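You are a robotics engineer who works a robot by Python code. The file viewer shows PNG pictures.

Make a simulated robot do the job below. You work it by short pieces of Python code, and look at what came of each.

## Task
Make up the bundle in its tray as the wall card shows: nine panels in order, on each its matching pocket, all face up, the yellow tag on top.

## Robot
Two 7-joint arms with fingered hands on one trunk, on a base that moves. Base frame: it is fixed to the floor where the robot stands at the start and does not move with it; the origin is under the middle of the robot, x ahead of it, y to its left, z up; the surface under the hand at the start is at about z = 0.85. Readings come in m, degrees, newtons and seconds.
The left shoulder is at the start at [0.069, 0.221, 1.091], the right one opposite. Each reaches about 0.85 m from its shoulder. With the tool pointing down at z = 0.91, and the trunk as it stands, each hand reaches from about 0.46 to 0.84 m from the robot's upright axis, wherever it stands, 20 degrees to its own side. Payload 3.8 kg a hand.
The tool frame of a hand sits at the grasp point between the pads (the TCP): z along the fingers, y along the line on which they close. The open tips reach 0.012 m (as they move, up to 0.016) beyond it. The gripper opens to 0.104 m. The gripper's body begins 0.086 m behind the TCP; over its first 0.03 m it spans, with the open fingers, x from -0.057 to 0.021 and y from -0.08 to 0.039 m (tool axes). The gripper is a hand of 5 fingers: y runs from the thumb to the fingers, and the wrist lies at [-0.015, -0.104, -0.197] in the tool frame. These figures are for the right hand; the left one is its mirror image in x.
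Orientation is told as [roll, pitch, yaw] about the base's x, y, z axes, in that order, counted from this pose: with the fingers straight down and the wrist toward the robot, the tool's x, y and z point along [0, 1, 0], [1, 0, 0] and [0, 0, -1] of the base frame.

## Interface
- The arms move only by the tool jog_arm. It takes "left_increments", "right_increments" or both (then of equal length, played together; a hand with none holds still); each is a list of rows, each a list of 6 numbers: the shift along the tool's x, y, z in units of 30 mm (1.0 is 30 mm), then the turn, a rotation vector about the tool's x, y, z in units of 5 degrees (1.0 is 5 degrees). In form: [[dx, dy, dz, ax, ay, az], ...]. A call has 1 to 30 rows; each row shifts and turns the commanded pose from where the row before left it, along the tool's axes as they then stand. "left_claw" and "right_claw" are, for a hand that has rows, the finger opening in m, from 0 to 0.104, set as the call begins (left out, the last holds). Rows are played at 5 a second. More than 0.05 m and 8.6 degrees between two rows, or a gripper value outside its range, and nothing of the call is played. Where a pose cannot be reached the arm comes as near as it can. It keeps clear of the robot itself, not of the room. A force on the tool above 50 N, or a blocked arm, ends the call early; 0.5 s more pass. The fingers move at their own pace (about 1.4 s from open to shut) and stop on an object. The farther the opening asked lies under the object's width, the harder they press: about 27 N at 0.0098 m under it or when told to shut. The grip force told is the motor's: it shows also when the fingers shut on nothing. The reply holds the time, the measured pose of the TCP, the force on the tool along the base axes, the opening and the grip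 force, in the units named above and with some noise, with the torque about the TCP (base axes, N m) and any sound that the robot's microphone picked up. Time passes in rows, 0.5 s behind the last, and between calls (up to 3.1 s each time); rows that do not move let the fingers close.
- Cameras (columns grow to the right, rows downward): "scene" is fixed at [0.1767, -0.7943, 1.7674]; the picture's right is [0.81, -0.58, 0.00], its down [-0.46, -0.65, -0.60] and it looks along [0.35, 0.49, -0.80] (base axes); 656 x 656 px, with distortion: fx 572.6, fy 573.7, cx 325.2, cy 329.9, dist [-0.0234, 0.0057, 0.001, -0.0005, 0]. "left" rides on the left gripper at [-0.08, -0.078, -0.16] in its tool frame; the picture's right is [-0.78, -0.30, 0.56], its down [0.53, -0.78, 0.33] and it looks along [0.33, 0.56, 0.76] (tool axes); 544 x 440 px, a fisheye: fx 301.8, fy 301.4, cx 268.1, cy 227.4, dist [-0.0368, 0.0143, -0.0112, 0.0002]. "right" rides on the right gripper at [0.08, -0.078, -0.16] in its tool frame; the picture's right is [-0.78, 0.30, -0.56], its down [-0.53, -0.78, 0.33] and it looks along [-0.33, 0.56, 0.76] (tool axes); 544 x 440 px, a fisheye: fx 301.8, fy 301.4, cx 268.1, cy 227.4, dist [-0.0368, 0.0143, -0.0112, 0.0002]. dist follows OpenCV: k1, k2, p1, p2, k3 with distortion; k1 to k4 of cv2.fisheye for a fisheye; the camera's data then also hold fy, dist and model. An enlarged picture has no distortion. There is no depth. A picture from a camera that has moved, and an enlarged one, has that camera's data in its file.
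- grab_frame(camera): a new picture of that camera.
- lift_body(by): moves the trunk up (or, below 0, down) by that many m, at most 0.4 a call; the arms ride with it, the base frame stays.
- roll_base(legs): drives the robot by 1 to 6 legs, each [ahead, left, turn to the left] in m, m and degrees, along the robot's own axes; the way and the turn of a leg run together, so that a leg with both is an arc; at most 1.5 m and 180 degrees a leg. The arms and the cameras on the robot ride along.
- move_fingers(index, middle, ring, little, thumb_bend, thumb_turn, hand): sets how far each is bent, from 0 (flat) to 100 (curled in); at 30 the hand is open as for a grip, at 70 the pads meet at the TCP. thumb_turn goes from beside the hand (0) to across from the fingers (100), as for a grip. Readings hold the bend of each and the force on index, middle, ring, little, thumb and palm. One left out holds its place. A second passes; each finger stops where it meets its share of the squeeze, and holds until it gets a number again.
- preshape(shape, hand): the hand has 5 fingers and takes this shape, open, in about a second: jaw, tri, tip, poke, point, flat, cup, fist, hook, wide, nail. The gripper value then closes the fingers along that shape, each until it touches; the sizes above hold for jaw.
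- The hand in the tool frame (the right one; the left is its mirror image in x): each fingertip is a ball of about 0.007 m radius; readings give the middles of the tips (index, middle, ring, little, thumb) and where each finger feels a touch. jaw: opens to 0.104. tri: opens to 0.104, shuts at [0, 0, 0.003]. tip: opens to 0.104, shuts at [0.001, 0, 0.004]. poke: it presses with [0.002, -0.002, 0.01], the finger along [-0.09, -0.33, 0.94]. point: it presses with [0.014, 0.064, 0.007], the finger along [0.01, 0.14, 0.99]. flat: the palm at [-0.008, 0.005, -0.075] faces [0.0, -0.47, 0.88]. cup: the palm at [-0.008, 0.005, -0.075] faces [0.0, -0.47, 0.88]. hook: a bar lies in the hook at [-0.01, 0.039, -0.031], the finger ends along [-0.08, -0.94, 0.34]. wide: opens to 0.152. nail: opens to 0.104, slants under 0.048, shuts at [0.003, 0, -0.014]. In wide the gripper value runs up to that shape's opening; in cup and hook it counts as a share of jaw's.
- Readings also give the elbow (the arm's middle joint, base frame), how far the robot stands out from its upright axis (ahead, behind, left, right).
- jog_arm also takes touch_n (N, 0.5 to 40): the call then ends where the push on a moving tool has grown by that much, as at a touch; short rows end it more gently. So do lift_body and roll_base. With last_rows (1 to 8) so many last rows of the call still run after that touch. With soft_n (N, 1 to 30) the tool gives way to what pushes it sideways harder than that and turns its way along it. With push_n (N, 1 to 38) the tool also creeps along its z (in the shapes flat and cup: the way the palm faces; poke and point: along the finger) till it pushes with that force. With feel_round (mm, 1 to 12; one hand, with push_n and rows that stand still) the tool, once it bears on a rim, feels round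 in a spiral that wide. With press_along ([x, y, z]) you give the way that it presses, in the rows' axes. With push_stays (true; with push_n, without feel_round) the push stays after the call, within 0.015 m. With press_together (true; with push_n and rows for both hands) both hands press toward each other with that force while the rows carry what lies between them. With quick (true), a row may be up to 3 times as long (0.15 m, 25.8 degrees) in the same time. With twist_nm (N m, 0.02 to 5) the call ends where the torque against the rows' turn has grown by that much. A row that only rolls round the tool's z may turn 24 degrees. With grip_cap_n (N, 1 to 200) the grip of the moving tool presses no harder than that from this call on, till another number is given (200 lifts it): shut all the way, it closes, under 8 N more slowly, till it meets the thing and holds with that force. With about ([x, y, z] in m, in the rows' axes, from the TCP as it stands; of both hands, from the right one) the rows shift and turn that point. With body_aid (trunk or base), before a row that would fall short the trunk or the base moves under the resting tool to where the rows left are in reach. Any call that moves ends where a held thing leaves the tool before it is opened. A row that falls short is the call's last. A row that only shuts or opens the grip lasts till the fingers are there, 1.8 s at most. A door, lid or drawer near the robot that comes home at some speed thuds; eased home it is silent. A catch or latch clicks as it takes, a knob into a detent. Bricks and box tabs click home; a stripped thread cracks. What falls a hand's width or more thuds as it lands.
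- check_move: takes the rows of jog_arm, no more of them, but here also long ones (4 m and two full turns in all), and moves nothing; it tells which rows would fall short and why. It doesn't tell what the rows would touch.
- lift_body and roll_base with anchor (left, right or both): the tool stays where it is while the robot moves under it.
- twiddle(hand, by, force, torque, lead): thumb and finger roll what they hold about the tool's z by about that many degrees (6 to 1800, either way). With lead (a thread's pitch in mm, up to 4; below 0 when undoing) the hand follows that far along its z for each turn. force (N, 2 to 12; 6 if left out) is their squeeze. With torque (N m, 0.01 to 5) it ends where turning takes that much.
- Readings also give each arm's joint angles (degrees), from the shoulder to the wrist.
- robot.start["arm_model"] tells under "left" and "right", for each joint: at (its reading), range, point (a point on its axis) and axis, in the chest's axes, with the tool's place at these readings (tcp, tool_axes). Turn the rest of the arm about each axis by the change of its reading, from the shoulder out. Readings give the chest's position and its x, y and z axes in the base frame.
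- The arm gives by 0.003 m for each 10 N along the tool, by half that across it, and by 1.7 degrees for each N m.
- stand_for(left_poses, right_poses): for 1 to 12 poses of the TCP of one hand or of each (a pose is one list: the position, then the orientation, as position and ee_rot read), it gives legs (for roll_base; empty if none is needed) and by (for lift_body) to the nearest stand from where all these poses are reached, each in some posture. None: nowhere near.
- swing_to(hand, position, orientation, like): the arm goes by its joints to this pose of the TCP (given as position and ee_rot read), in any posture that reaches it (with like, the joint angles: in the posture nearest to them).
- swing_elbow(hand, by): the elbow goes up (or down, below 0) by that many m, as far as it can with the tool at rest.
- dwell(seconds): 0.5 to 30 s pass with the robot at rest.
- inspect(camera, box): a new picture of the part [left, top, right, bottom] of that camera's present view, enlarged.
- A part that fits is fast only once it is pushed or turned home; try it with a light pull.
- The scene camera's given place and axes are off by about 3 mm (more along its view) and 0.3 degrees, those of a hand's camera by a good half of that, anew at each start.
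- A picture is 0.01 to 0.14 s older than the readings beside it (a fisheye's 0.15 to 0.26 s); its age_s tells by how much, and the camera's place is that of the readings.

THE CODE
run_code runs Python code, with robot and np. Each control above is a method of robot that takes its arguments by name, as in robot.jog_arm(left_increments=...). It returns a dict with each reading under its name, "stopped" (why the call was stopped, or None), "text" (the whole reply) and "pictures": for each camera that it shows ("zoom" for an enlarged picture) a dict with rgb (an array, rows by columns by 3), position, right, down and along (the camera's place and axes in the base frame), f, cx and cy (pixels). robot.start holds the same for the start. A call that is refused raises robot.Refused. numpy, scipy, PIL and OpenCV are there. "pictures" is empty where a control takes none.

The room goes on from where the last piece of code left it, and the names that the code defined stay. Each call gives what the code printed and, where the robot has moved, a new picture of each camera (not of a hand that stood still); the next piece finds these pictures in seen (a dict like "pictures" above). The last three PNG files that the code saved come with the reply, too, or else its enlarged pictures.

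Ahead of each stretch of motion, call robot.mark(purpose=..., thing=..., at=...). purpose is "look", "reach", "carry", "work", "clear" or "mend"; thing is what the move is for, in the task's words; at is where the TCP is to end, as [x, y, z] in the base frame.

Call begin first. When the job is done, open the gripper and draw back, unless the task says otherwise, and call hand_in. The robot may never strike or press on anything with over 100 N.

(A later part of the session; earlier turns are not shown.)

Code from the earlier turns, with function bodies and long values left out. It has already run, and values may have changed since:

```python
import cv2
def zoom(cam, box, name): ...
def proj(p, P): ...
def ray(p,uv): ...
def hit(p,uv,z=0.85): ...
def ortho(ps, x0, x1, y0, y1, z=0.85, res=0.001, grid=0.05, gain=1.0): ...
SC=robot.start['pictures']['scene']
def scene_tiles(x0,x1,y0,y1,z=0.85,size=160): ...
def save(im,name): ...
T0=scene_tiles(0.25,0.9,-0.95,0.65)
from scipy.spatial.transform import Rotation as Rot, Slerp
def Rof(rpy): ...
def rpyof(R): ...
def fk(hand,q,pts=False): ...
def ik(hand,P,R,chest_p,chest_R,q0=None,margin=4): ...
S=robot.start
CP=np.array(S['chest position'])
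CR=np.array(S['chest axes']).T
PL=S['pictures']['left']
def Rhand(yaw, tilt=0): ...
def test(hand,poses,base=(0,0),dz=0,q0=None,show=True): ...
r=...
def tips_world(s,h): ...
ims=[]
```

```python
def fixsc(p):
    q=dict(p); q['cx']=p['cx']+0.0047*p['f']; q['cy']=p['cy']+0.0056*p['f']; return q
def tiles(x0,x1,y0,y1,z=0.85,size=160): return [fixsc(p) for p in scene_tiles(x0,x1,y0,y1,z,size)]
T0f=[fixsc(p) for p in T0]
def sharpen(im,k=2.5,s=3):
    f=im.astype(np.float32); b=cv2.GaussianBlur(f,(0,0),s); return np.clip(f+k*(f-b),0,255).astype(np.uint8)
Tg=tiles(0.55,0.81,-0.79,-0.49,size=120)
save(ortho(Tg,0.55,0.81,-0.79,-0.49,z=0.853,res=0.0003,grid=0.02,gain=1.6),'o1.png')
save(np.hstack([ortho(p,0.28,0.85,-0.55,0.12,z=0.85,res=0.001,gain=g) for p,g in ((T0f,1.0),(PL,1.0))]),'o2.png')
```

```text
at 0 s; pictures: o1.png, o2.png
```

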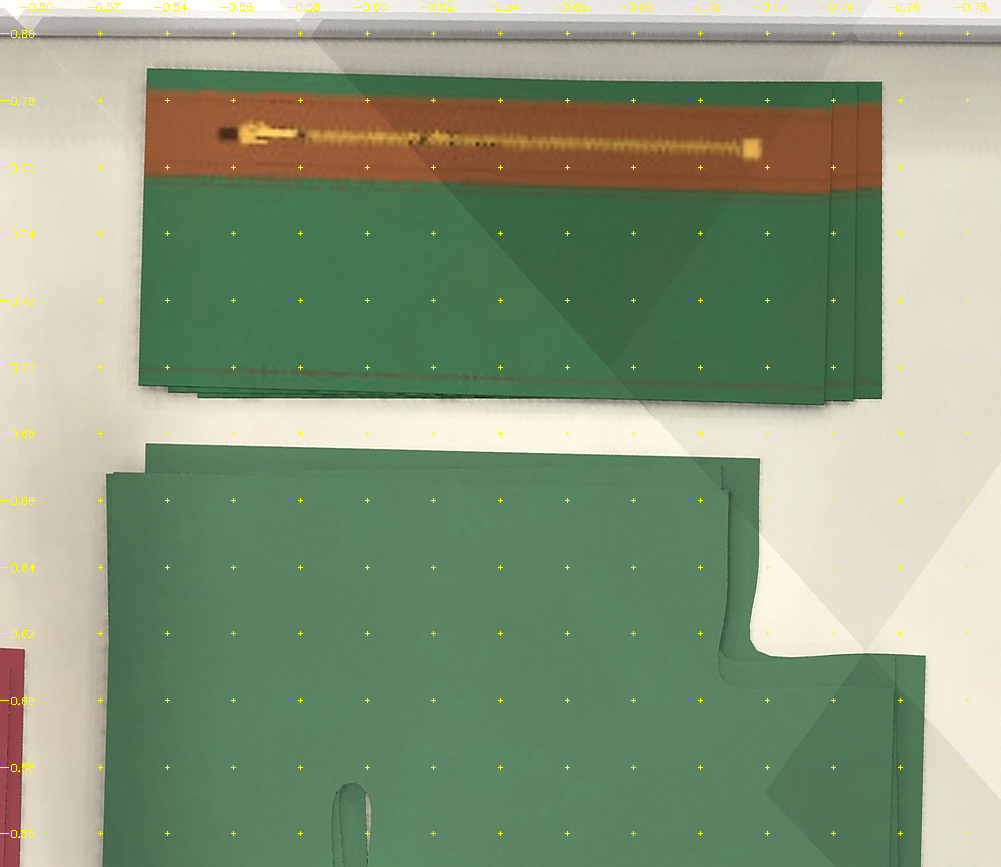

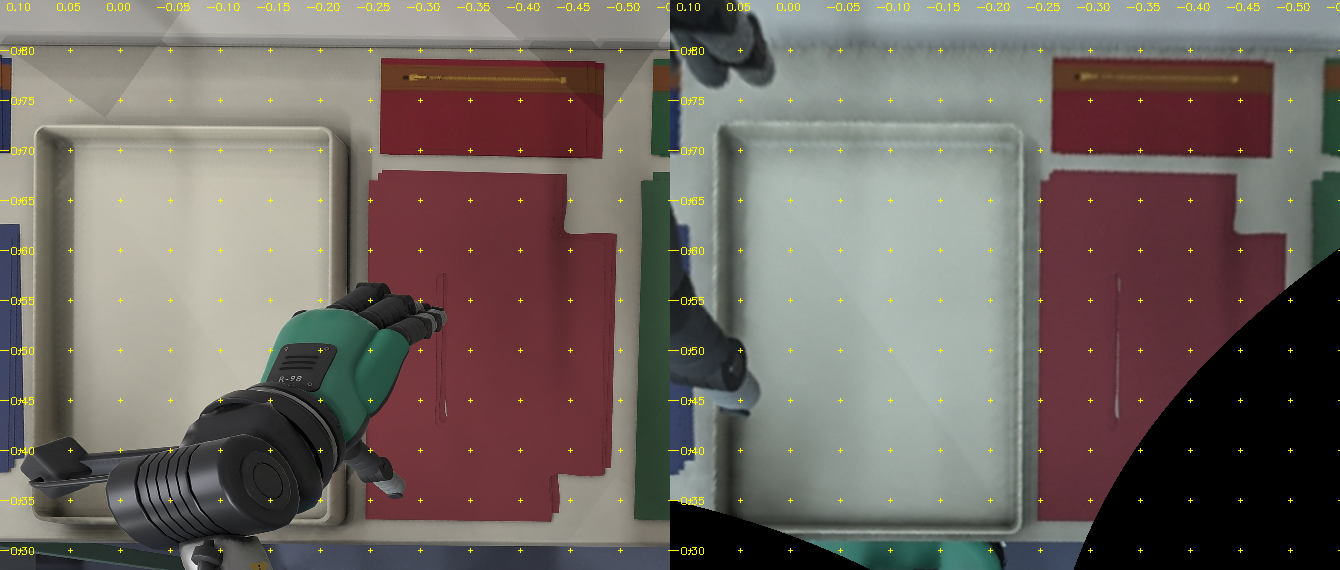

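```python
from scipy.interpolate import CubicSpline, PchipInterpolator
ST={'s':S}
def upd(r):
    if 'left_position' in r: ST['s']=r
    return r
def pose(h):
    s=ST['s']; return np.array(s[h+'_position'],float),Rof(s[h+'_ee_rot'])
def torows(P0,R0_,samples):
    rows=[];P=P0;R=R0_
    for Pn,Rn in samples:
        d=R.T@(Pn-P)/0.03; a=np.degrees(Rot.from_matrix(R.T@Rn).as_rotvec())/5
        rows.append([float(v) for v in np.r_[d,a]]); P,R=Pn,Rn
    return rows
def plan(paths,step=0.035,astep=6.5,ease=(True,True),n=None,smooth=True):
    """paths: {hand:[(P,R),...]} same number of waypoints; returns rows per hand"""
    full={h:[pose(h)]+[(np.array(P,float),R) for P,R in w] for h,w in paths.items()}
    m=len(next(iter(full.values())))
    cost=np.zeros(m-1)
    for h,w in full.items():
        for i in range(m-1):
            c=max(np.linalg.norm(w[i+1][0]-w[i][0])/step, np.degrees(Rot.from_matrix(w[i][1].T@w[i+1][1]).magnitude())/astep,1e-3)
            cost[i]=max(cost[i],c)
    u=np.r_[0,np.cumsum(cost)]; L=u[-1]
    if n is None: n=int(np.ceil(L+ (1 if ease[0] else 0)+(1 if ease[1] else 0)))
    n=max(n,1)
    while True:
        wts=np.ones(n)
        if n>=4:
            if ease[0]: wts[0]=0.35; wts[1]=0.75
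            if ease[1]: wts[-1]=0.35; wts[-2]=min(wts[-2],0.75)
        t=np.cumsum(wts)/wts.sum()*L; t[-1]=L
        out={};ok=True
        for h,w in full.items():
            Ps=np.array([p for p,_ in w])
            f=PchipInterpolator(u,Ps) if (smooth and m>2) else (lambda tt,Ps=Ps:np.stack([np.interp(tt,u,Ps[:,k]) for k in range(3)],-1))
            sl=Slerp(u,Rot.from_matrix(np.array([r for _,r in w])))
            rows=torows(w[0][0],w[0][1],list(zip(f(t),sl(np.clip(t,0,L)).as_matrix())))
            A=np.array(rows)
            if np.linalg.norm(A[:,:3],axis=1).max()*0.03>0.049 or np.linalg.norm(A[:,3:],axis=1).max()*5>8.4: ok=False
            out[h]=rows
        if ok: return out
        n+=1
def brief(r,hands=('left','right')):
    print('t',r.get('t'),'stopped:',r.get('stopped'),'base',r.get('robot x, y, heading'),'chest z',r.get('chest position',[0,0,0])[2], 'sound' if 'sound' in r['text'] else '')
    for h in hands:
        print(' ',h,r[h+'_position'],r[h+'_ee_rot'],'F',r[h+'_contact_force'],'w',r[h+'_gripper_width'],'g',r[h+'_grasp_force'],'ff',r[h+'_finger forces'])
    known=set(S.keys())
    ex={k:v for k,v in r.items() if k not in known}
    if ex: print('  ',ex)
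def jog(rows,show=True,**kw):
    a={h+'_increments':v for h,v in rows.items()}
    r=upd(robot.jog_arm(**a,**kw))
    if show: brief(r,list(rows.keys()))
    return r
def chk(rows):
    r=robot.check_move(**{h+'_increments':v for h,v in rows.items()}); return r['text']
def still(hands,n): return {h:[[0.]*6 for i in range(n)] for h in hands}
BOTH=('left','right')
rows=plan({'left':[([0.60,0.031,0.97],Rhand(-30))],'right':[([0.60,-0.10,0.97],Rhand(30))]})
print(len(rows['left'])); print(chk(rows))
rows=plan({'left':[([0.60,0.031,0.97],Rhand(-30)),([0.632,0.031,0.865],Rhand(-30))],'right':[([0.60,-0.10,0.97],Rhand(30)),([0.629,-0.10,0.865],Rhand(30))]})
print(len(rows['left'])); print(chk(rows))
```

```text
14
every row is in reach
left fingertips at the last pose, as now bent (base frame): [[0.648, -0.004, 0.968], [0.657, 0.01, 0.967], [0.666, 0.024, 0.971], [0.671, 0.039, 0.99], [0.549, 0.059, 0.969]]
right fingertips at the last pose, as now bent (base frame): [[0.645, -0.065, 0.967], [0.655, -0.079, 0.966], [0.663, -0.094, 0.97], [0.669, -0.108, 0.989], [0.547, -0.129, 0.968]]
17
every row is in reach
left fingertips at the last pose, as now bent (base frame): [[0.68, -0.004, 0.863], [0.689, 0.01, 0.862], [0.698, 0.024, 0.866], [0.703, 0.039, 0.885], [0.581, 0.06, 0.865]]
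right fingertips at the last pose, as now bent (base frame): [[0.674, -0.065, 0.862], [0.684, -0.079, 0.861], [0.692, -0.094, 0.865], [0.698, -0.108, 0.884], [0.576, -0.129, 0.863]]
at 0 s; pictures: scene
```

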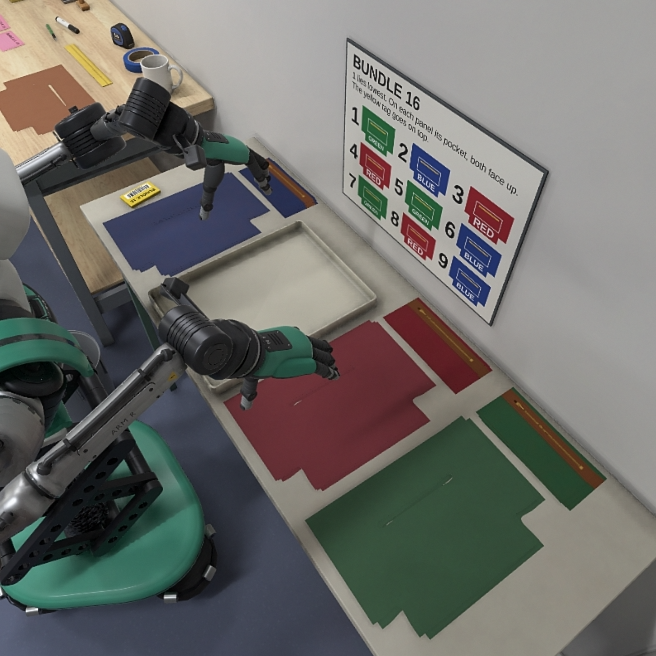

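```python
robot.mark(purpose='reach',thing='green panel 1',at=[0.63,-0.615,0.862])
for h in BOTH:
    r=upd(robot.preshape(shape='tip',hand=h)); print(r[h+'_fingertips'],r[h+'_bend'])
rows=plan({'left':[([0.615,0.031,0.95],Rhand(-30))],'right':[([0.612,-0.10,0.95],Rhand(30))]})
r=jog(rows,left_claw=0.04,right_claw=0.04)
for h in BOTH: print(r[h+'_fingertips'],r[h+'_bend'],r[h+'_joint angles'],r[h+'_elbow'])
r=upd(robot.roll_base(legs=[[0,-0.58,0]])); brief(r); print(r['text'])
```

```text
[[-0.0003, 0.0581, 0.0028], [0.0087, -0.0041, -0.0422], [0.0254, -0.0083, -0.0502], [0.0359, -0.0086, -0.0554], [0.0003, -0.059, 0.0029]] [31.0, 90.0, 92.0, 92.0, 30.0, 97.0]
[[0.0013, 0.0577, 0.0028], [-0.0093, -0.0038, -0.0419], [-0.0251, -0.0082, -0.0504], [-0.0368, -0.0089, -0.0555], [0.0004, -0.0595, 0.0021]] [31.0, 90.0, 92.0, 92.0, 30.0, 97.0]
t 5.2 stopped: None base [-0.0006, 0.0014, 0.0] chest z 1.0979 
  left [0.6138, 0.0315, 0.9513] [0.2, 0.2, -29.9] F [-0.3, 0.0, -0.1] w 0.038 g 0.1 ff [0.0, 0.0, 0.1, 0.0, 0.0, 0.1]
  right [0.6075, -0.1001, 0.9515] [0.1, 0.0, 30.2] F [-0.4, 0.5, 0.0] w 0.0391 g 0.1 ff [0.1, 0.1, 0.0, 0.0, 0.0, 0.1]
   {"left joints allow a turn about the tool's z of": [80.0, -120.0], "right joints allow a turn about the tool's z of": [40.0, -50.0]}
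[[-0.0003, 0.0268, 0.004], [0.0096, -0.004, -0.0471], [0.0252, -0.0073, -0.0549], [0.0353, -0.0088, -0.0605], [-0.0005, -0.0276, 0.0033]] [54.0, 93.0, 95.0, 96.0, 55.0, 100.0] [93.0, 30.0, -68.5, 89.6, 65.0, -73.8, 27.0] [0.3334, 0.3446, 1.0571]
[[-0.0002, 0.0266, 0.0035], [-0.0096, -0.0034, -0.0474], [-0.0255, -0.0072, -0.055], [-0.0374, -0.008, -0.0619], [-0.0001, -0.0284, 0.0032]] [54.0, 93.0, 95.0, 96.0, 55.0, 100.0] [-43.7, 143.0, 54.2, 94.9, 101.9, -40.8, 23.8] [0.2841, -0.379, 1.2169]
t 9.0 stopped: None base [-0.0005, -0.5684, 0.2] chest z 1.0976 
  left [0.6152, -0.5404, 0.9518] [0.3, 0.2, -29.7] F [0.6, -0.7, 0.3] w 0.038 g 0.1 ff [0.1, 0.1, 0.0, 0.1, 0.1, 0.0]
  right [0.6093, -0.6708, 0.951] [0.1, -0.1, 30.2] F [0.0, -1.0, -0.3] w 0.0391 g 0.0 ff [0.0, 0.0, 0.1, 0.1, 0.0, 0.0]
t: 9.0
left_position: [0.6152, -0.5404, 0.9518]
left_ee_rot: [0.3, 0.2, -29.7]
left_contact_force: [0.6, -0.7, 0.3]
left_wrist_torque: [-0.01, 0.01, -0.01]
left_gripper_width: 0.038
left_grasp_force: 0.1
left_shape: tip
left_bend: [54.0, 93.0, 95.0, 96.0, 55.0, 100.0]
left_finger forces: [0.1, 0.1, 0.0, 0.1, 0.1, 0.0]
left_fingertips: [[-0.0003, 0.0268, 0.004], [0.0096, -0.004, -0.0471], [0.0252, -0.0073, -0.0549], [0.0353, -0.0088, -0.0605], [-0.0005, -0.0276, 0.0033]]
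left_joint angles: [93.0, 30.0, -68.5, 89.6, 65.0, -73.8, 27.0]
left_elbow: [0.3337, -0.2294, 1.0607]
right_position: [0.6093, -0.6708, 0.951]
right_ee_rot: [0.1, -0.1, 30.2]
right_contact_force: [0.0, -1.0, -0.3]
right_wrist_torque: [0.01, 0.01, 0.01]
right_gripper_width: 0.0391
right_grasp_force: 0.0
right_shape: tip
right_bend: [54.0, 93.0, 95.0, 96.0, 55.0, 100.0]
right_finger forces: [0.0, 0.0, 0.1, 0.1, 0.0, 0.0]
right_fingertips: [[-0.0002, 0.0266, 0.0035], [-0.0096, -0.0034, -0.0474], [-0.0255, -0.0072, -0.055], [-0.0374, -0.008, -0.0619], [-0.0001, -0.0284, 0.0032]]
right_joint angles: [-43.7, 143.1, 54.1, 94.8, 101.9, -40.7, 23.8]
right_elbow: [0.2833, -0.9492, 1.212]
trunk travel left (down, up): [-0.174, 0.283]
robot x, y, heading: [-0.0005, -0.5684, 0.2]
stands out: [0.667, 0.316, 0.418, 0.458]
chest position: [0.031, -0.5723, 1.0976]
chest axes: [[0.9782, 0.0015, -0.2079], [-0.0014, 1.0, 0.0006], [0.2079, -0.0003, 0.9782]]
at 9 s; pictures: scene, right, left
```

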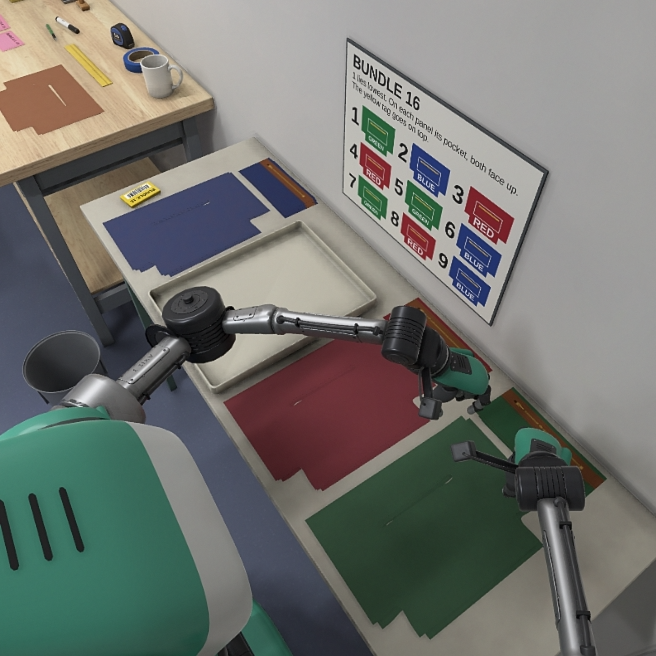

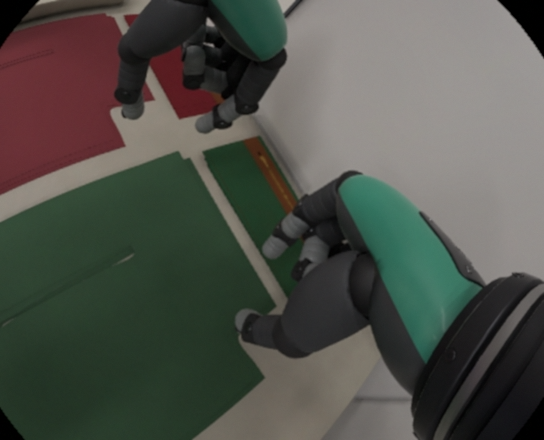

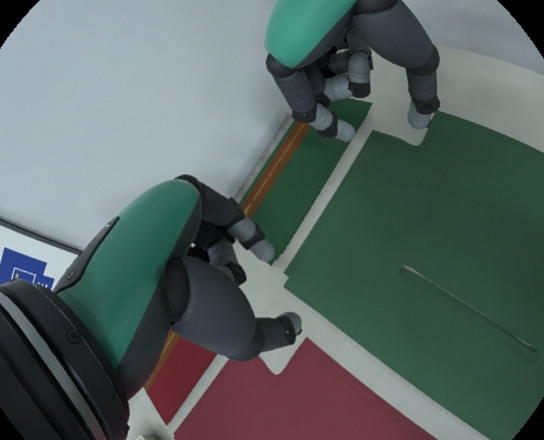

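```python
def two(x,yc,z,tilt=0,sp=0.131,yaw=30,dx=0.0):
    return {'left':([x+dx/2,yc+sp/2,z],Rhand(-yaw,tilt)),'right':([x-dx/2,yc-sp/2,z],Rhand(yaw,tilt))}
def seq(*ws): return {h:[w[h] for w in ws] for h in ws[0]}
for top in ((0.38,1.2,35),(0.38,1.2,20),(0.42,1.2,30)):
    rows=plan(seq(two(0.63,-0.6145,0.862),two(0.61,-0.6145,0.97,5),two(0.52,-0.6145,1.1,15),two(top[0],-0.6145,top[1],top[2])))
    print(len(rows['left']),chk(rows))
save(np.hstack([ortho(p,0.5,0.81,-0.8,-0.45,z=0.853,res=0.0006,grid=0.02,gain=g) for p,g in ((seen['left'],1.3),(seen['right'],1.8))]),'o2.png')
```

```text
18 left hand would fall short: row 18 (row 18: the arm would meet the robot's body; short by 0.013 m and 1.0 degrees; the last pose is in reach with the trunk moved by -0.05 m; with body_aid the robot looks for a place from which the rows are in reach)
left fingertips at the last pose, as now bent (base frame): [[0.401, -0.561, 1.21], [0.353, -0.538, 1.239], [0.353, -0.522, 1.249], [0.352, -0.512, 1.256], [0.361, -0.533, 1.184]]
right fingertips at the last pose, as now bent (base frame): [[0.402, -0.665, 1.209], [0.354, -0.688, 1.238], [0.354, -0.704, 1.248], [0.354, -0.714, 1.257], [0.362, -0.693, 1.183]]
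18 every row is in reach
left fingertips at the last pose, as now bent (base frame): [[0.403, -0.561, 1.204], [0.364, -0.538, 1.245], [0.366, -0.522, 1.254], [0.368, -0.512, 1.261], [0.357, -0.533, 1.189]]
right fingertips at the last pose, as now bent (base frame): [[0.404, -0.665, 1.203], [0.365, -0.688, 1.244], [0.367, -0.704, 1.253], [0.37, -0.714, 1.261], [0.359, -0.693, 1.188]]
17 every row is in reach
left fingertips at the last pose, as now bent (base frame): [[0.441, -0.561, 1.208], [0.396, -0.537, 1.241], [0.397, -0.522, 1.251], [0.397, -0.512, 1.258], [0.4, -0.533, 1.185]]
right fingertips at the last pose, as now bent (base frame): [[0.443, -0.665, 1.207], [0.398, -0.688, 1.24], [0.398, -0.704, 1.25], [0.399, -0.715, 1.259], [0.401, -0.693, 1.185]]
at 9 s; pictures: scene, o2.png
```

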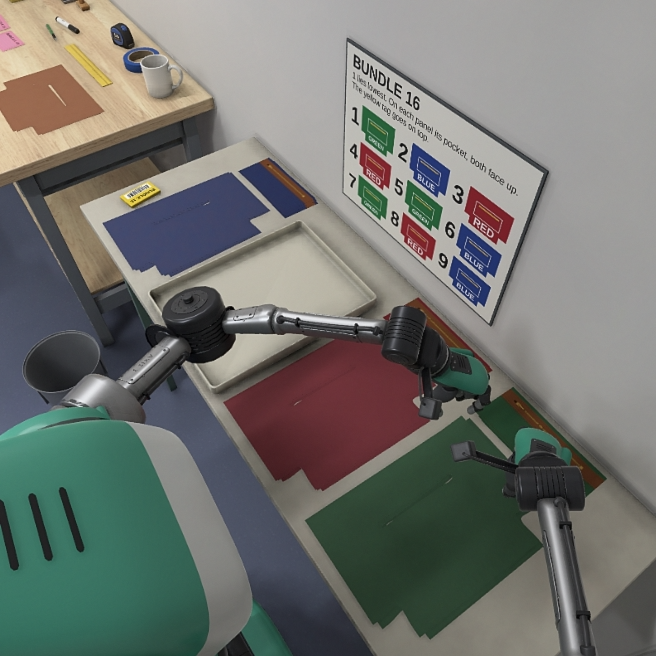

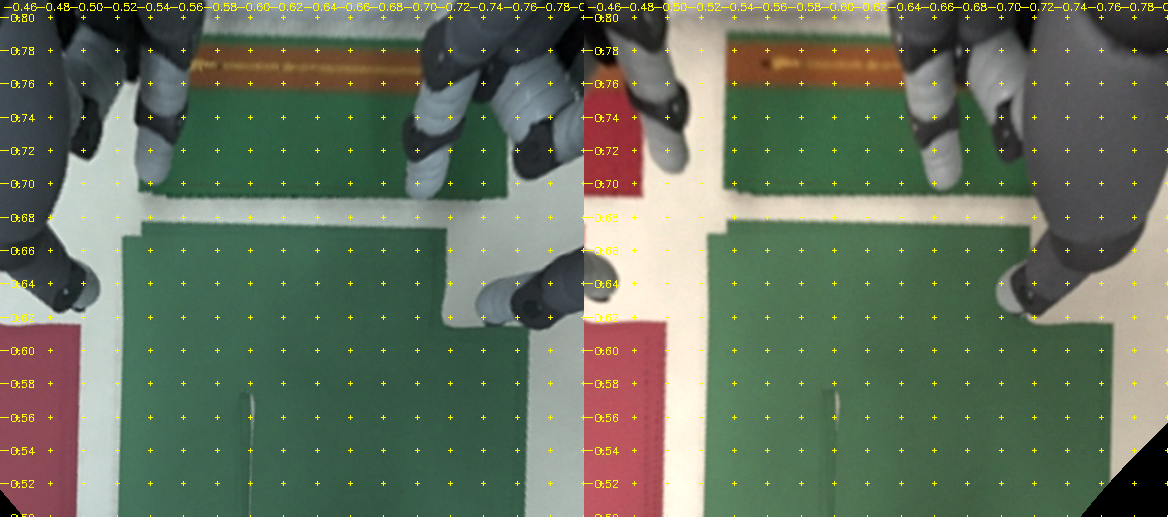

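```python
robot.mark(purpose='reach',thing='green panel 1',at=[0.63,-0.615,0.863])
rows=plan({'left':[([0.632,-0.549,0.89],Rhand(-30)),([0.633,-0.549,0.869],Rhand(-30))],'right':[([0.629,-0.680,0.89],Rhand(30)),([0.630,-0.680,0.869],Rhand(30))]},step=0.025)
r=jog(rows)
r=jog(still(BOTH,10),push_n=2)
print(r['text'])
```

```text
t 11.3 stopped: None base [-0.0005, -0.5682, 0.2] chest z 1.097 
  left [0.6324, -0.5473, 0.8698] [0.2, -0.2, -30.1] F [-0.6, -0.2, 0.8] w 0.038 g 0.0 ff [0.1, 0.1, 0.0, 0.1, 0.1, 0.0]
  right [0.63, -0.6801, 0.8684] [0.0, -0.1, 30.2] F [-0.5, -0.4, -0.4] w 0.0391 g 0.0 ff [0.0, 0.0, 0.1, 0.0, 0.1, 0.0]
   {"left joints allow a turn about the tool's z of": [80.0, -110.0], "right joints allow a turn about the tool's z of": [40.0, -40.0]}
t 13.5 stopped: None base [-0.0005, -0.5682, 0.2] chest z 1.098 
  left [0.6329, -0.5484, 0.8625] [0.2, -0.3, -30.2] F [-0.4, -0.4, 2.4] w 0.038 g 0.2 ff [0.0, 0.1, 0.0, 0.0, 0.0, 0.0]
  right [0.6303, -0.6808, 0.8633] [0.0, 0.0, 30.2] F [0.3, 0.3, 1.3] w 0.0388 g 0.1 ff [0.1, 0.1, 0.0, 0.1, 0.1, 0.0]
   {'left_mean force': [-0.01, -0.02, 0.37], 'right_mean force': [0.09, 0.08, 0.95], "left joints allow a turn about the tool's z of": [80.0, -110.0], "right joints allow a turn about the tool's z of": [40.0, -40.0]}
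t: 13.5
left_position: [0.6329, -0.5484, 0.8625]
left_ee_rot: [0.2, -0.3, -30.2]
left_contact_force: [-0.4, -0.4, 2.4]
left_mean force: [-0.01, -0.02, 0.37]
left_wrist_torque: [-0.01, -0.06, -0.01]
left_gripper_width: 0.038
left_grasp_force: 0.2
left_shape: tip
left_bend: [54.0, 93.0, 95.0, 96.0, 55.0, 100.0]
left_finger forces: [0.0, 0.1, 0.0, 0.0, 0.0, 0.0]
left_fingertips: [[-0.0003, 0.0268, 0.004], [0.0096, -0.004, -0.0471], [0.0252, -0.0073, -0.0549], [0.0353, -0.0088, -0.0605], [-0.0005, -0.0276, 0.0033]]
left_joint angles: [85.0, 27.7, -71.6, 84.7, 58.5, -64.4, 25.5]
left_elbow: [0.3304, -0.2381, 1.0216]
right_position: [0.6303, -0.6808, 0.8633]
right_ee_rot: [0.0, 0.0, 30.2]
right_contact_force: [0.3, 0.3, 1.3]
right_mean force: [0.09, 0.08, 0.95]
right_wrist_torque: [-0.04, 0.02, 0.0]
right_gripper_width: 0.0388
right_grasp_force: 0.1
right_shape: tip
right_bend: [54.0, 93.0, 95.0, 96.0, 55.0, 100.0]
right_finger forces: [0.1, 0.1, 0.0, 0.1, 0.1, 0.0]
right_fingertips: [[-0.0002, 0.0266, 0.0035], [-0.0096, -0.0034, -0.0474], [-0.0255, -0.0072, -0.055], [-0.0374, -0.008, -0.0619], [-0.0001, -0.0284, 0.0032]]
right_joint angles: [-52.8, 145.8, 50.0, 90.0, 96.9, -31.3, 24.4]
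right_elbow: [0.3056, -0.9373, 1.1807]
left joints allow a turn about the tool's z of: [80.0, -110.0]
right joints allow a turn about the tool's z of: [40.0, -40.0]
trunk travel left (down, up): [-0.174, 0.283]
robot x, y, heading: [-0.0005, -0.5682, 0.2]
stands out: [0.684, 0.316, 0.407, 0.447]
chest position: [0.0302, -0.5714, 1.098]
chest axes: [[0.9783, 0.0016, -0.2073], [-0.0016, 1.0, -0.0001], [0.2073, 0.0004, 0.9783]]
at 14 s; pictures: scene, right, left
```

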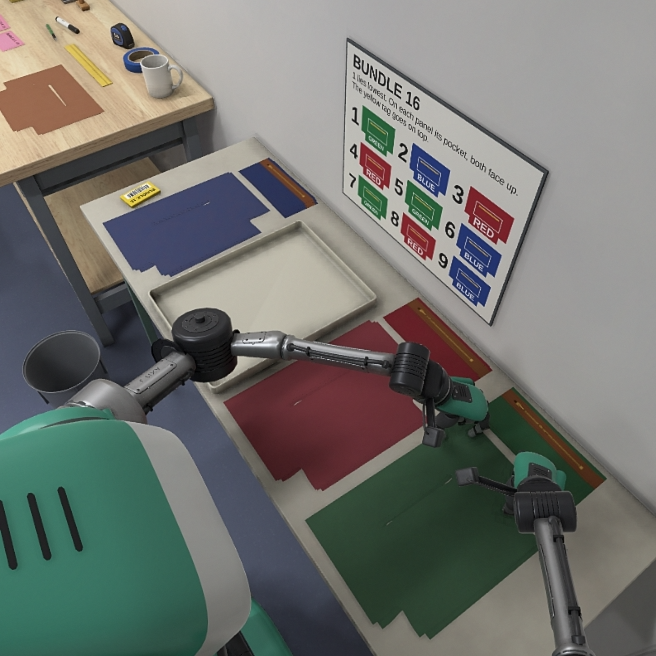

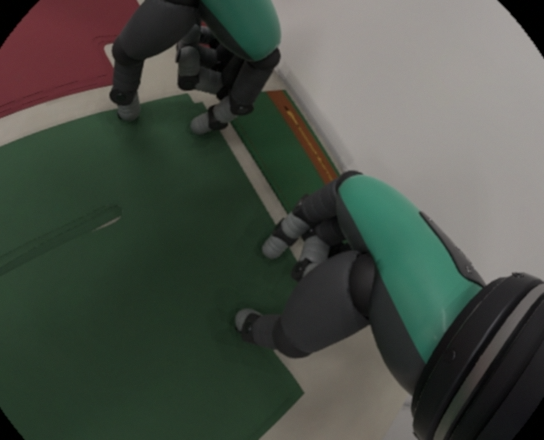

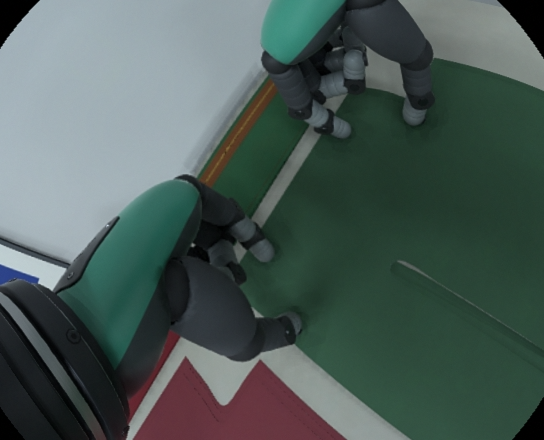

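```python
robot.mark(purpose='work',thing='green panel 1',at=[0.63,-0.615,0.862])
r=jog(still(BOTH,5),push_n=2,left_claw=0.0,right_claw=0.0)
for h in BOTH: print(r[h+'_fingertips'],r[h+'_wrist_torque'])
a=zoom('left',[200,200,360,360],'z1.png')
b=zoom('right',[184,200,344,360],'z2.png')
c=zoom('scene',[420,380,570,530],'z3.png')
```

```text
t 15.1 stopped: None base [-0.0005, -0.5682, 0.2] chest z 1.0979 
  left [0.6322, -0.5475, 0.865] [0.2, -0.2, -30.2] F [-0.3, 0.2, 2.2] w 0.0 g 0.0 ff [0.0, 0.0, 0.1, 0.0, 0.1, 0.0]
  right [0.6298, -0.6808, 0.8634] [0.0, 0.0, 30.2] F [0.3, 0.0, 2.3] w 0.0 g 0.1 ff [0.1, 0.0, 0.1, 0.0, 0.0, 0.1]
   {'left_mean force': [0.45, -0.56, 2.78], 'right_mean force': [-0.26, -0.13, 2.27], "left joints allow a turn about the tool's z of": [80.0, -110.0], "right joints allow a turn about the tool's z of": [40.0, -40.0]}
[[-0.0008, 0.0096, 0.0051], [0.0096, -0.004, -0.0471], [0.0252, -0.0073, -0.0549], [0.0353, -0.0088, -0.0605], [0.0003, -0.0096, 0.0032]] [-0.01, -0.03, -0.01]
[[0.0006, 0.0059, 0.0052], [-0.0096, -0.0034, -0.0474], [-0.0255, -0.0072, -0.055], [-0.0374, -0.008, -0.0619], [0.0, -0.0089, 0.0037]] [0.0, 0.04, 0.02]
at 16 s; pictures: scene, right, left, z1.png, z2.png, z3.png
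```

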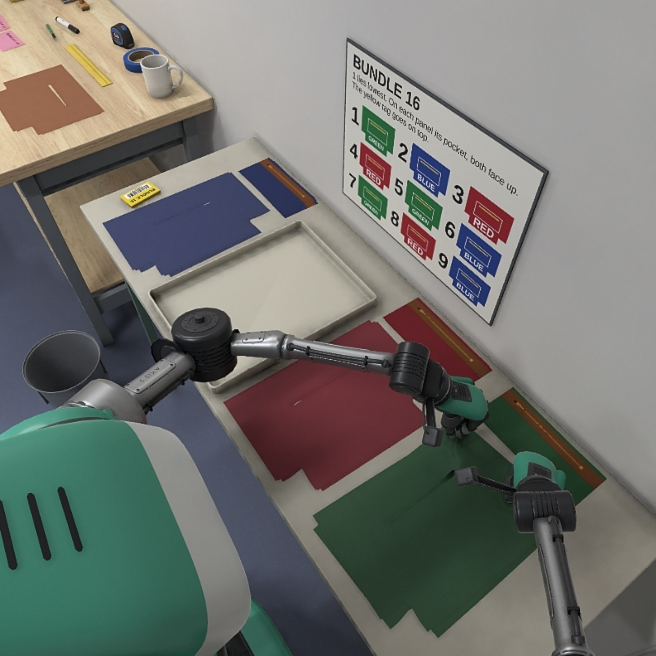

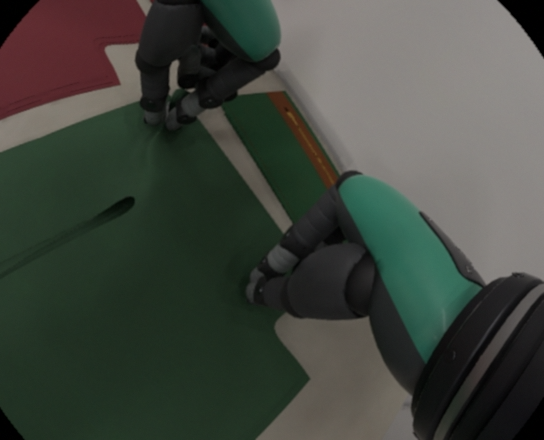

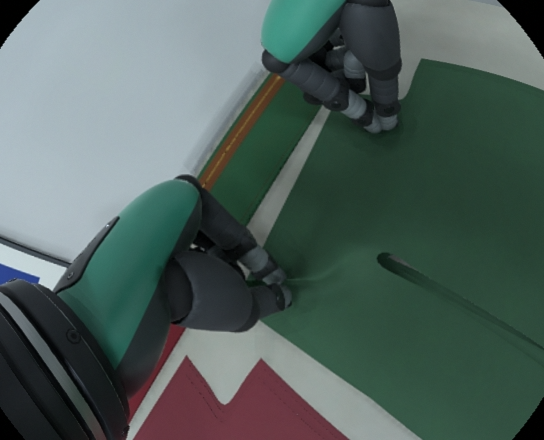

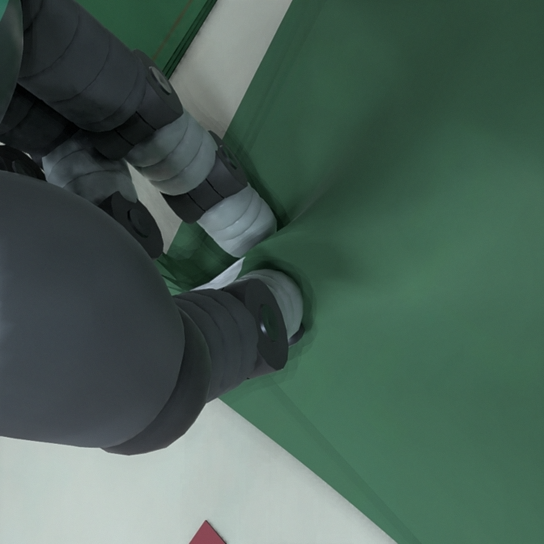

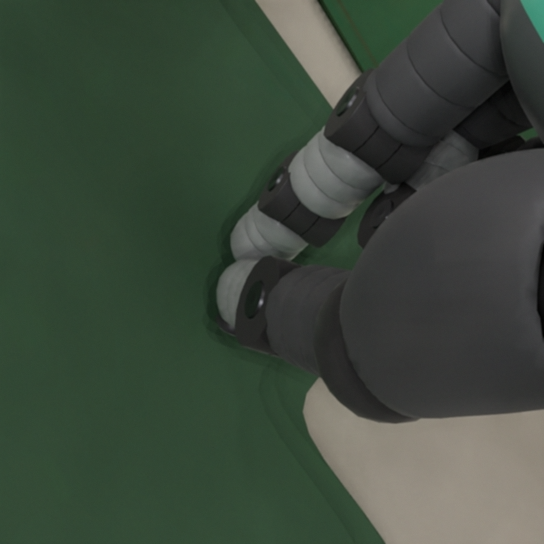

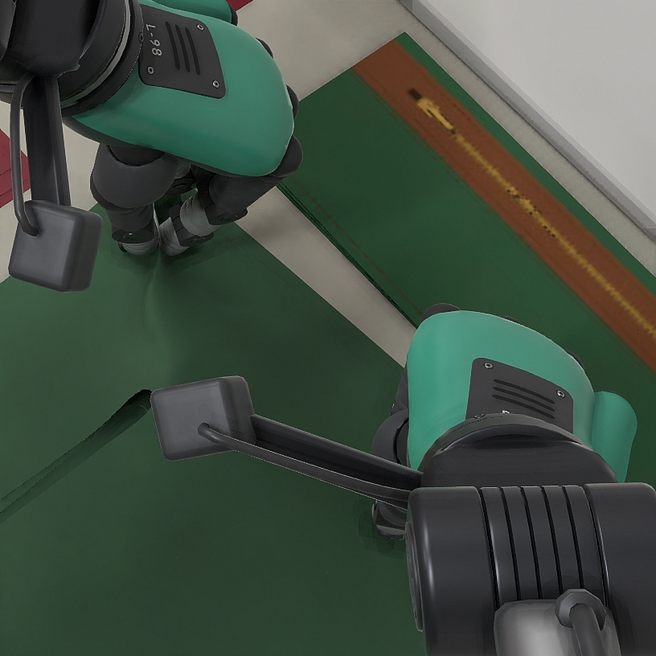

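```python
Tg=tiles(0.3,0.81,-0.82,-0.47,size=140)
save(np.hstack([ortho(T0f,0.3,0.81,-0.82,-0.47,z=0.853,res=0.0006,grid=0.05,gain=1.6),sharpen(ortho(Tg,0.3,0.81,-0.82,-0.47,z=0.853,res=0.0006,grid=0.05,gain=1.6),1.5)]),'o1.png')
a=robot.inspect(camera='left',box=[280,30,460,210])['pictures']['zoom']
b=robot.inspect(camera='right',box=[90,40,270,220])['pictures']['zoom']
save(np.hstack([a['rgb'],np.clip(b['rgb']*1.5,0,255).astype(np.uint8)]),'o2.png')
```

```text
at 17 s; pictures: o1.png, o2.png
```

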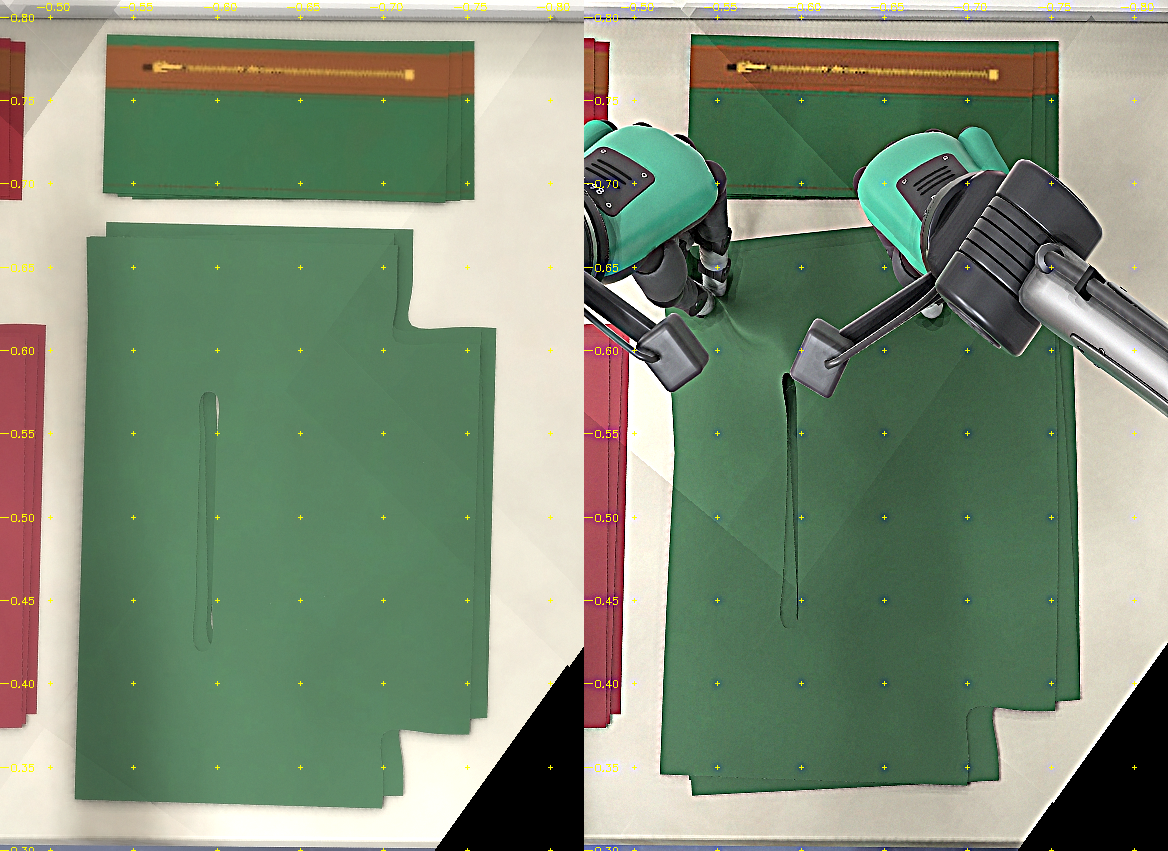

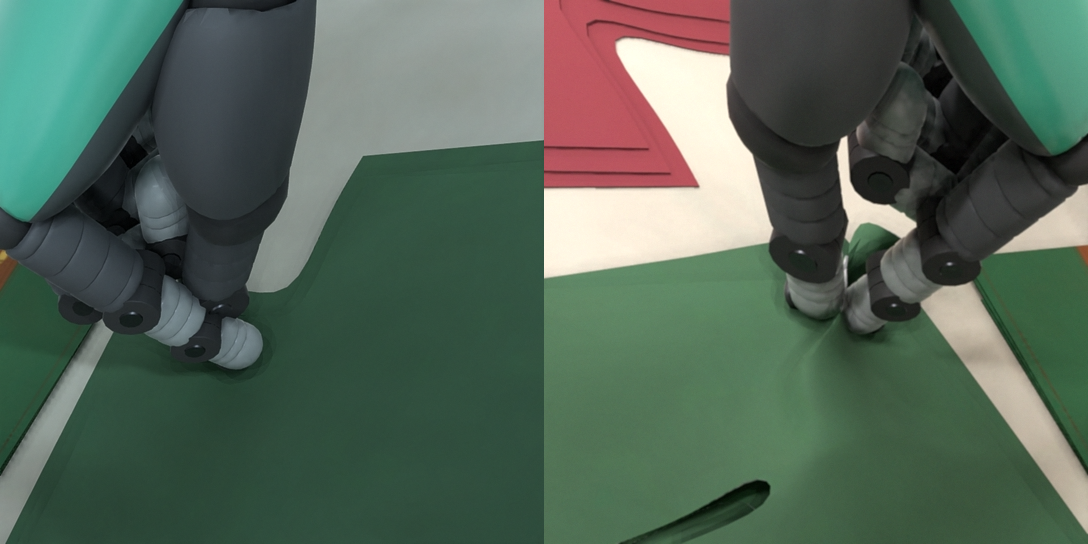

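```python
def tooltilt(R,deg):  # + lowers the index side
    return R@Rot.from_euler('x',deg,degrees=True).as_matrix()
Rt=tooltilt(Rhand(30),1.0); print('index z change', (Rt@np.array([0,0.027,0]))[2])
def sense(n=6,hands=BOTH):
    acc={h:[] for h in hands}
    for i in range(n):
        r=robot.grab_frame(camera='scene')
        if 'left_position' not in r: r=robot.dwell(seconds=0.5)
        upd(r)
        for h in hands:
            R=Rof(r[h+'_ee_rot'])
            acc[h].append(np.r_[r[h+'_contact_force'],R.T@np.array(r[h+'_wrist_torque']),r[h+'_position'][2],r[h+'_ee_rot']])
    out={h:np.mean(v,0) for h,v in acc.items()}
    for h,v in out.items(): print('   ',h,'F',np.round(v[:3],2),'tau tool',np.round(v[3:6],3),'z',round(v[6],4),'rot',np.round(v[7:],2),'t',r['t'])
    return out
r=robot.grab_frame(camera='scene'); print(r.keys(), r['text'][:300])
```

```text
index z change -0.0004712149738066548
dict_keys(['stopped', 'text', 'taken', 'pictures']) taken
at 17 s; pictures: none, as the robot has not moved
```

```python
def sense(n=3,hands=BOTH):
    acc={h:[] for h in hands}
    for i in range(n):
        r=upd(robot.dwell(seconds=0.5))
        for h in hands:
            R=Rof(r[h+'_ee_rot'])
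            acc[h].append(np.r_[r[h+'_contact_force'],R.T@np.array(r[h+'_wrist_torque']),r[h+'_position'][2],r[h+'_ee_rot']])
    out={h:np.mean(v,0) for h,v in acc.items()}
    for h,v in out.items(): print('   ',h,'F',np.round(v[:3],2),'tau tool',np.round(v[3:6],3),'z',round(v[6],4),'rot',np.round(v[7:],2),'t',r['t'])
    return out
robot.mark(purpose='mend',thing='green panel 1',at=[0.635,-0.678,0.862])
r=jog(plan({'right':[([0.632,-0.679,0.871],tooltilt(Rhand(30),0.4))]},n=1))
r=jog(plan({'right':[([0.635,-0.678,0.866],tooltilt(Rhand(30),0.8))]},n=3),right_claw=0.04)
r=jog(still(['right'],8),push_n=3)
print(r['right_fingertips'])
o=sense()
b=zoom('right',[184,200,344,360],'z2.png')
```

```text
t 17.4 stopped: None base [-0.0005, -0.5682, 0.2] chest z 1.0979 
  right [0.6323, -0.6783, 0.8706] [-0.3, 0.4, 29.7] F [-0.1, -0.6, -0.3] w 0.0 g 27.2 ff [0.0, 0.1, 0.0, 0.0, 0.0, 0.1]
   {"right joints allow a turn about the tool's z of": [40.0, -40.0]}
t 18.6 stopped: None base [-0.0005, -0.5682, 0.2] chest z 1.0979 
  right [0.6354, -0.679, 0.8666] [0.2, 0.6, 30.2] F [0.2, 0.2, -0.1] w 0.0383 g 0.1 ff [0.0, 0.0, 0.1, 0.0, 0.0, 0.1]
   {"right joints allow a turn about the tool's z of": [30.0, -30.0]}
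t 20.4 stopped: None base [-0.0005, -0.5682, 0.2] chest z 1.0979 
  right [0.6352, -0.6779, 0.8628] [0.2, 0.5, 30.2] F [-1.0, -0.3, 2.6] w 0.0421 g 1.2 ff [0.0, 0.0, 0.1, 0.0, 0.0, 0.0]
   {'left_mean force': [0.37, 0.15, 1.2], 'right_mean force': [-0.45, -0.14, 2.23], "right joints allow a turn about the tool's z of": [30.0, -30.0]}
[[-0.0002, 0.0269, 0.003], [-0.009, -0.0028, -0.0464], [-0.0244, -0.0072, -0.0542], [-0.0361, -0.0077, -0.0616], [0.0004, -0.0284, 0.003]]
    left F [ 0.67 -0.3   1.07] tau tool [ 0.005 -0.018 -0.007] z 0.8647 rot [  0.2   -0.2  -30.17] t 21.9
    right F [0.07 0.27 2.63] tau tool [-0.058  0.001 -0.007] z 0.8632 rot [ 0.2   0.43 30.33] t 21.9
at 22 s; pictures: scene, right, z2.png
```

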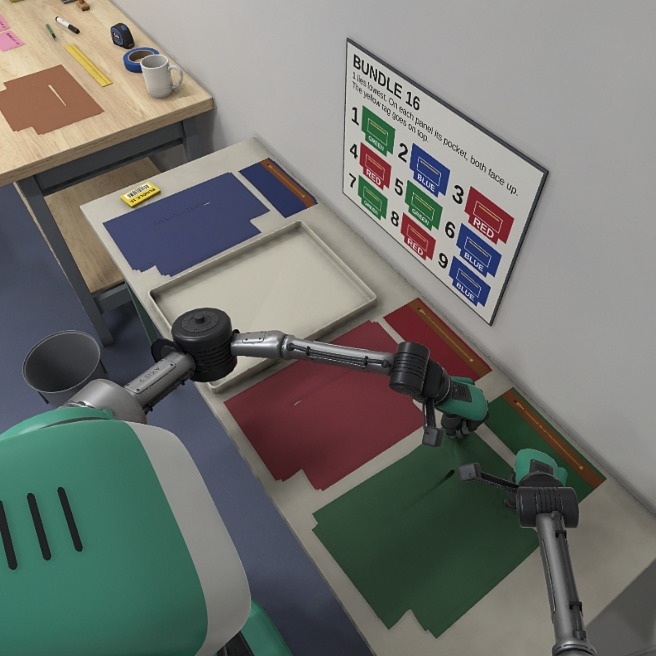

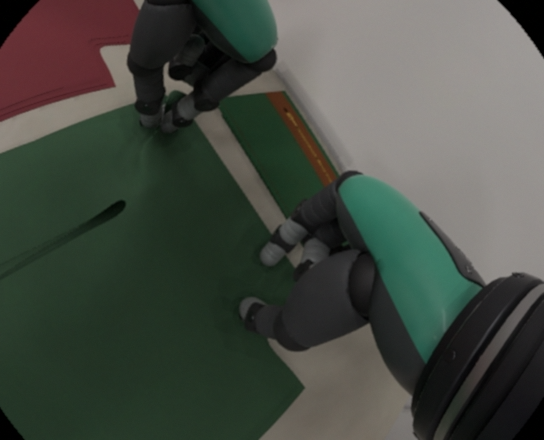

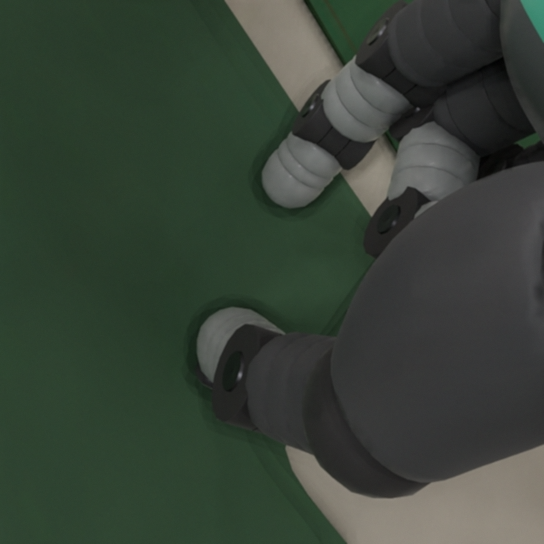

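```python
s=ST['s']; print(s['text'])
p=seen['right']; W=tips_world(s,'right')
z=robot.inspect(camera='right',box=[184,200,344,360])['pictures']['zoom']
im=np.clip(z['rgb']*1.5,0,255).astype(np.uint8)
for w,q in zip(W,proj(z,W)):
    cv2.circle(im,(int(q[0]),int(q[1])),int(0.007*z['f']/((w-z['position'])@z['along'])),(255,0,0),1)
z2=robot.inspect(camera='left',box=[280,30,460,210])['pictures']['zoom']
im2=z2['rgb'].copy()
for w,q in zip(W,proj(z2,W)):
    cv2.circle(im2,(int(q[0]),int(q[1])),int(0.007*z2['f']/((w-z2['position'])@z2['along'])),(255,0,0),1)
save(np.hstack([im,im2]),'o1.png')
```

```text
t: 21.9
left_position: [0.632, -0.5473, 0.8647]
left_ee_rot: [0.2, -0.2, -30.2]
left_contact_force: [1.2, 0.0, 1.0]
left_mean force: [0.25, -0.21, 0.75]
left_wrist_torque: [-0.02, -0.02, 0.04]
left_gripper_width: 0.0
left_grasp_force: 27.0
left_shape: tip
left_bend: [67.0, 100.0, 100.0, 100.0, 70.0, 100.0]
left_finger forces: [0.1, 0.1, 0.1, 0.1, 0.0, 0.0]
left_fingertips: [[-0.0013, 0.0052, 0.0046], [0.0087, -0.002, -0.0595], [0.025, -0.0034, -0.0662], [0.0371, -0.0061, -0.0714], [0.0001, -0.0072, 0.0039]]
left_joint angles: [85.1, 27.7, -71.6, 84.7, 58.6, -64.6, 25.5]
left_elbow: [0.3304, -0.2381, 1.0216]
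right_position: [0.6353, -0.6763, 0.864]
right_ee_rot: [0.2, 0.4, 30.4]
right_contact_force: [0.4, -0.1, 3.6]
right_mean force: [-0.04, 0.68, 3.25]
right_wrist_torque: [0.01, -0.08, -0.02]
right_gripper_width: 0.027
right_grasp_force: 0.8
right_shape: tip
right_bend: [58.0, 95.0, 97.0, 98.0, 60.0, 100.0]
right_finger forces: [0.0, 0.0, 0.0, 0.0, 0.0, 0.1]
right_fingertips: [[0.0003, 0.0207, 0.0043], [-0.0092, -0.0043, -0.0498], [-0.0244, -0.0077, -0.0577], [-0.0359, -0.007, -0.0631], [-0.001, -0.02, 0.0031]]
right_joint angles: [-53.7, 146.6, 50.9, 88.1, 98.6, -32.1, 22.6]
right_elbow: [0.3121, -0.9335, 1.1747]
trunk travel left (down, up): [-0.174, 0.283]
robot x, y, heading: [-0.0005, -0.5682, 0.2]
stands out: [0.688, 0.316, 0.408, 0.443]
chest position: [0.0302, -0.5715, 1.0979]
chest axes: [[0.9783, 0.0015, -0.2073], [-0.0015, 1.0, -0.0001], [0.2073, 0.0004, 0.9783]]
at 22 s; pictures: o1.png
```

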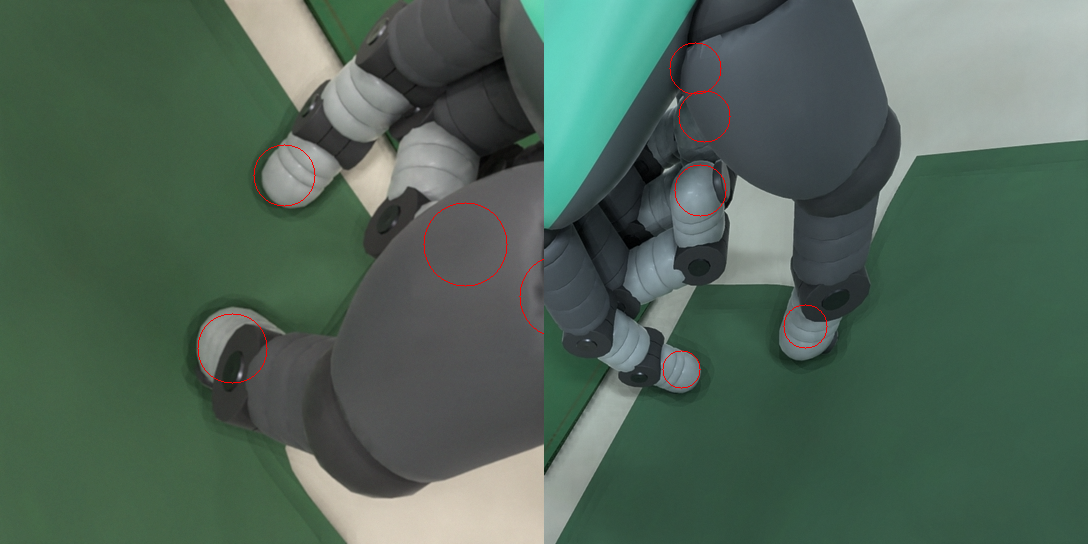

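```python
def Z(cam,box,g=1.0):
    z=robot.inspect(camera=cam,box=box)['pictures']['zoom']; return np.clip(z['rgb']*g,0,255).astype(np.uint8)
save(np.hstack([Z('left',[230,230,340,340],1.3),Z('right',[110,60,220,170],1.7)]),'o1.png')
Tg=tiles(0.3,0.81,-0.82,-0.47,size=140)
save(ortho(Tg,0.3,0.81,-0.82,-0.47,z=0.853,res=0.0006,grid=0.05,gain=1.6),'o2.png')
```

```text
at 22 s; pictures: o1.png, o2.png
```

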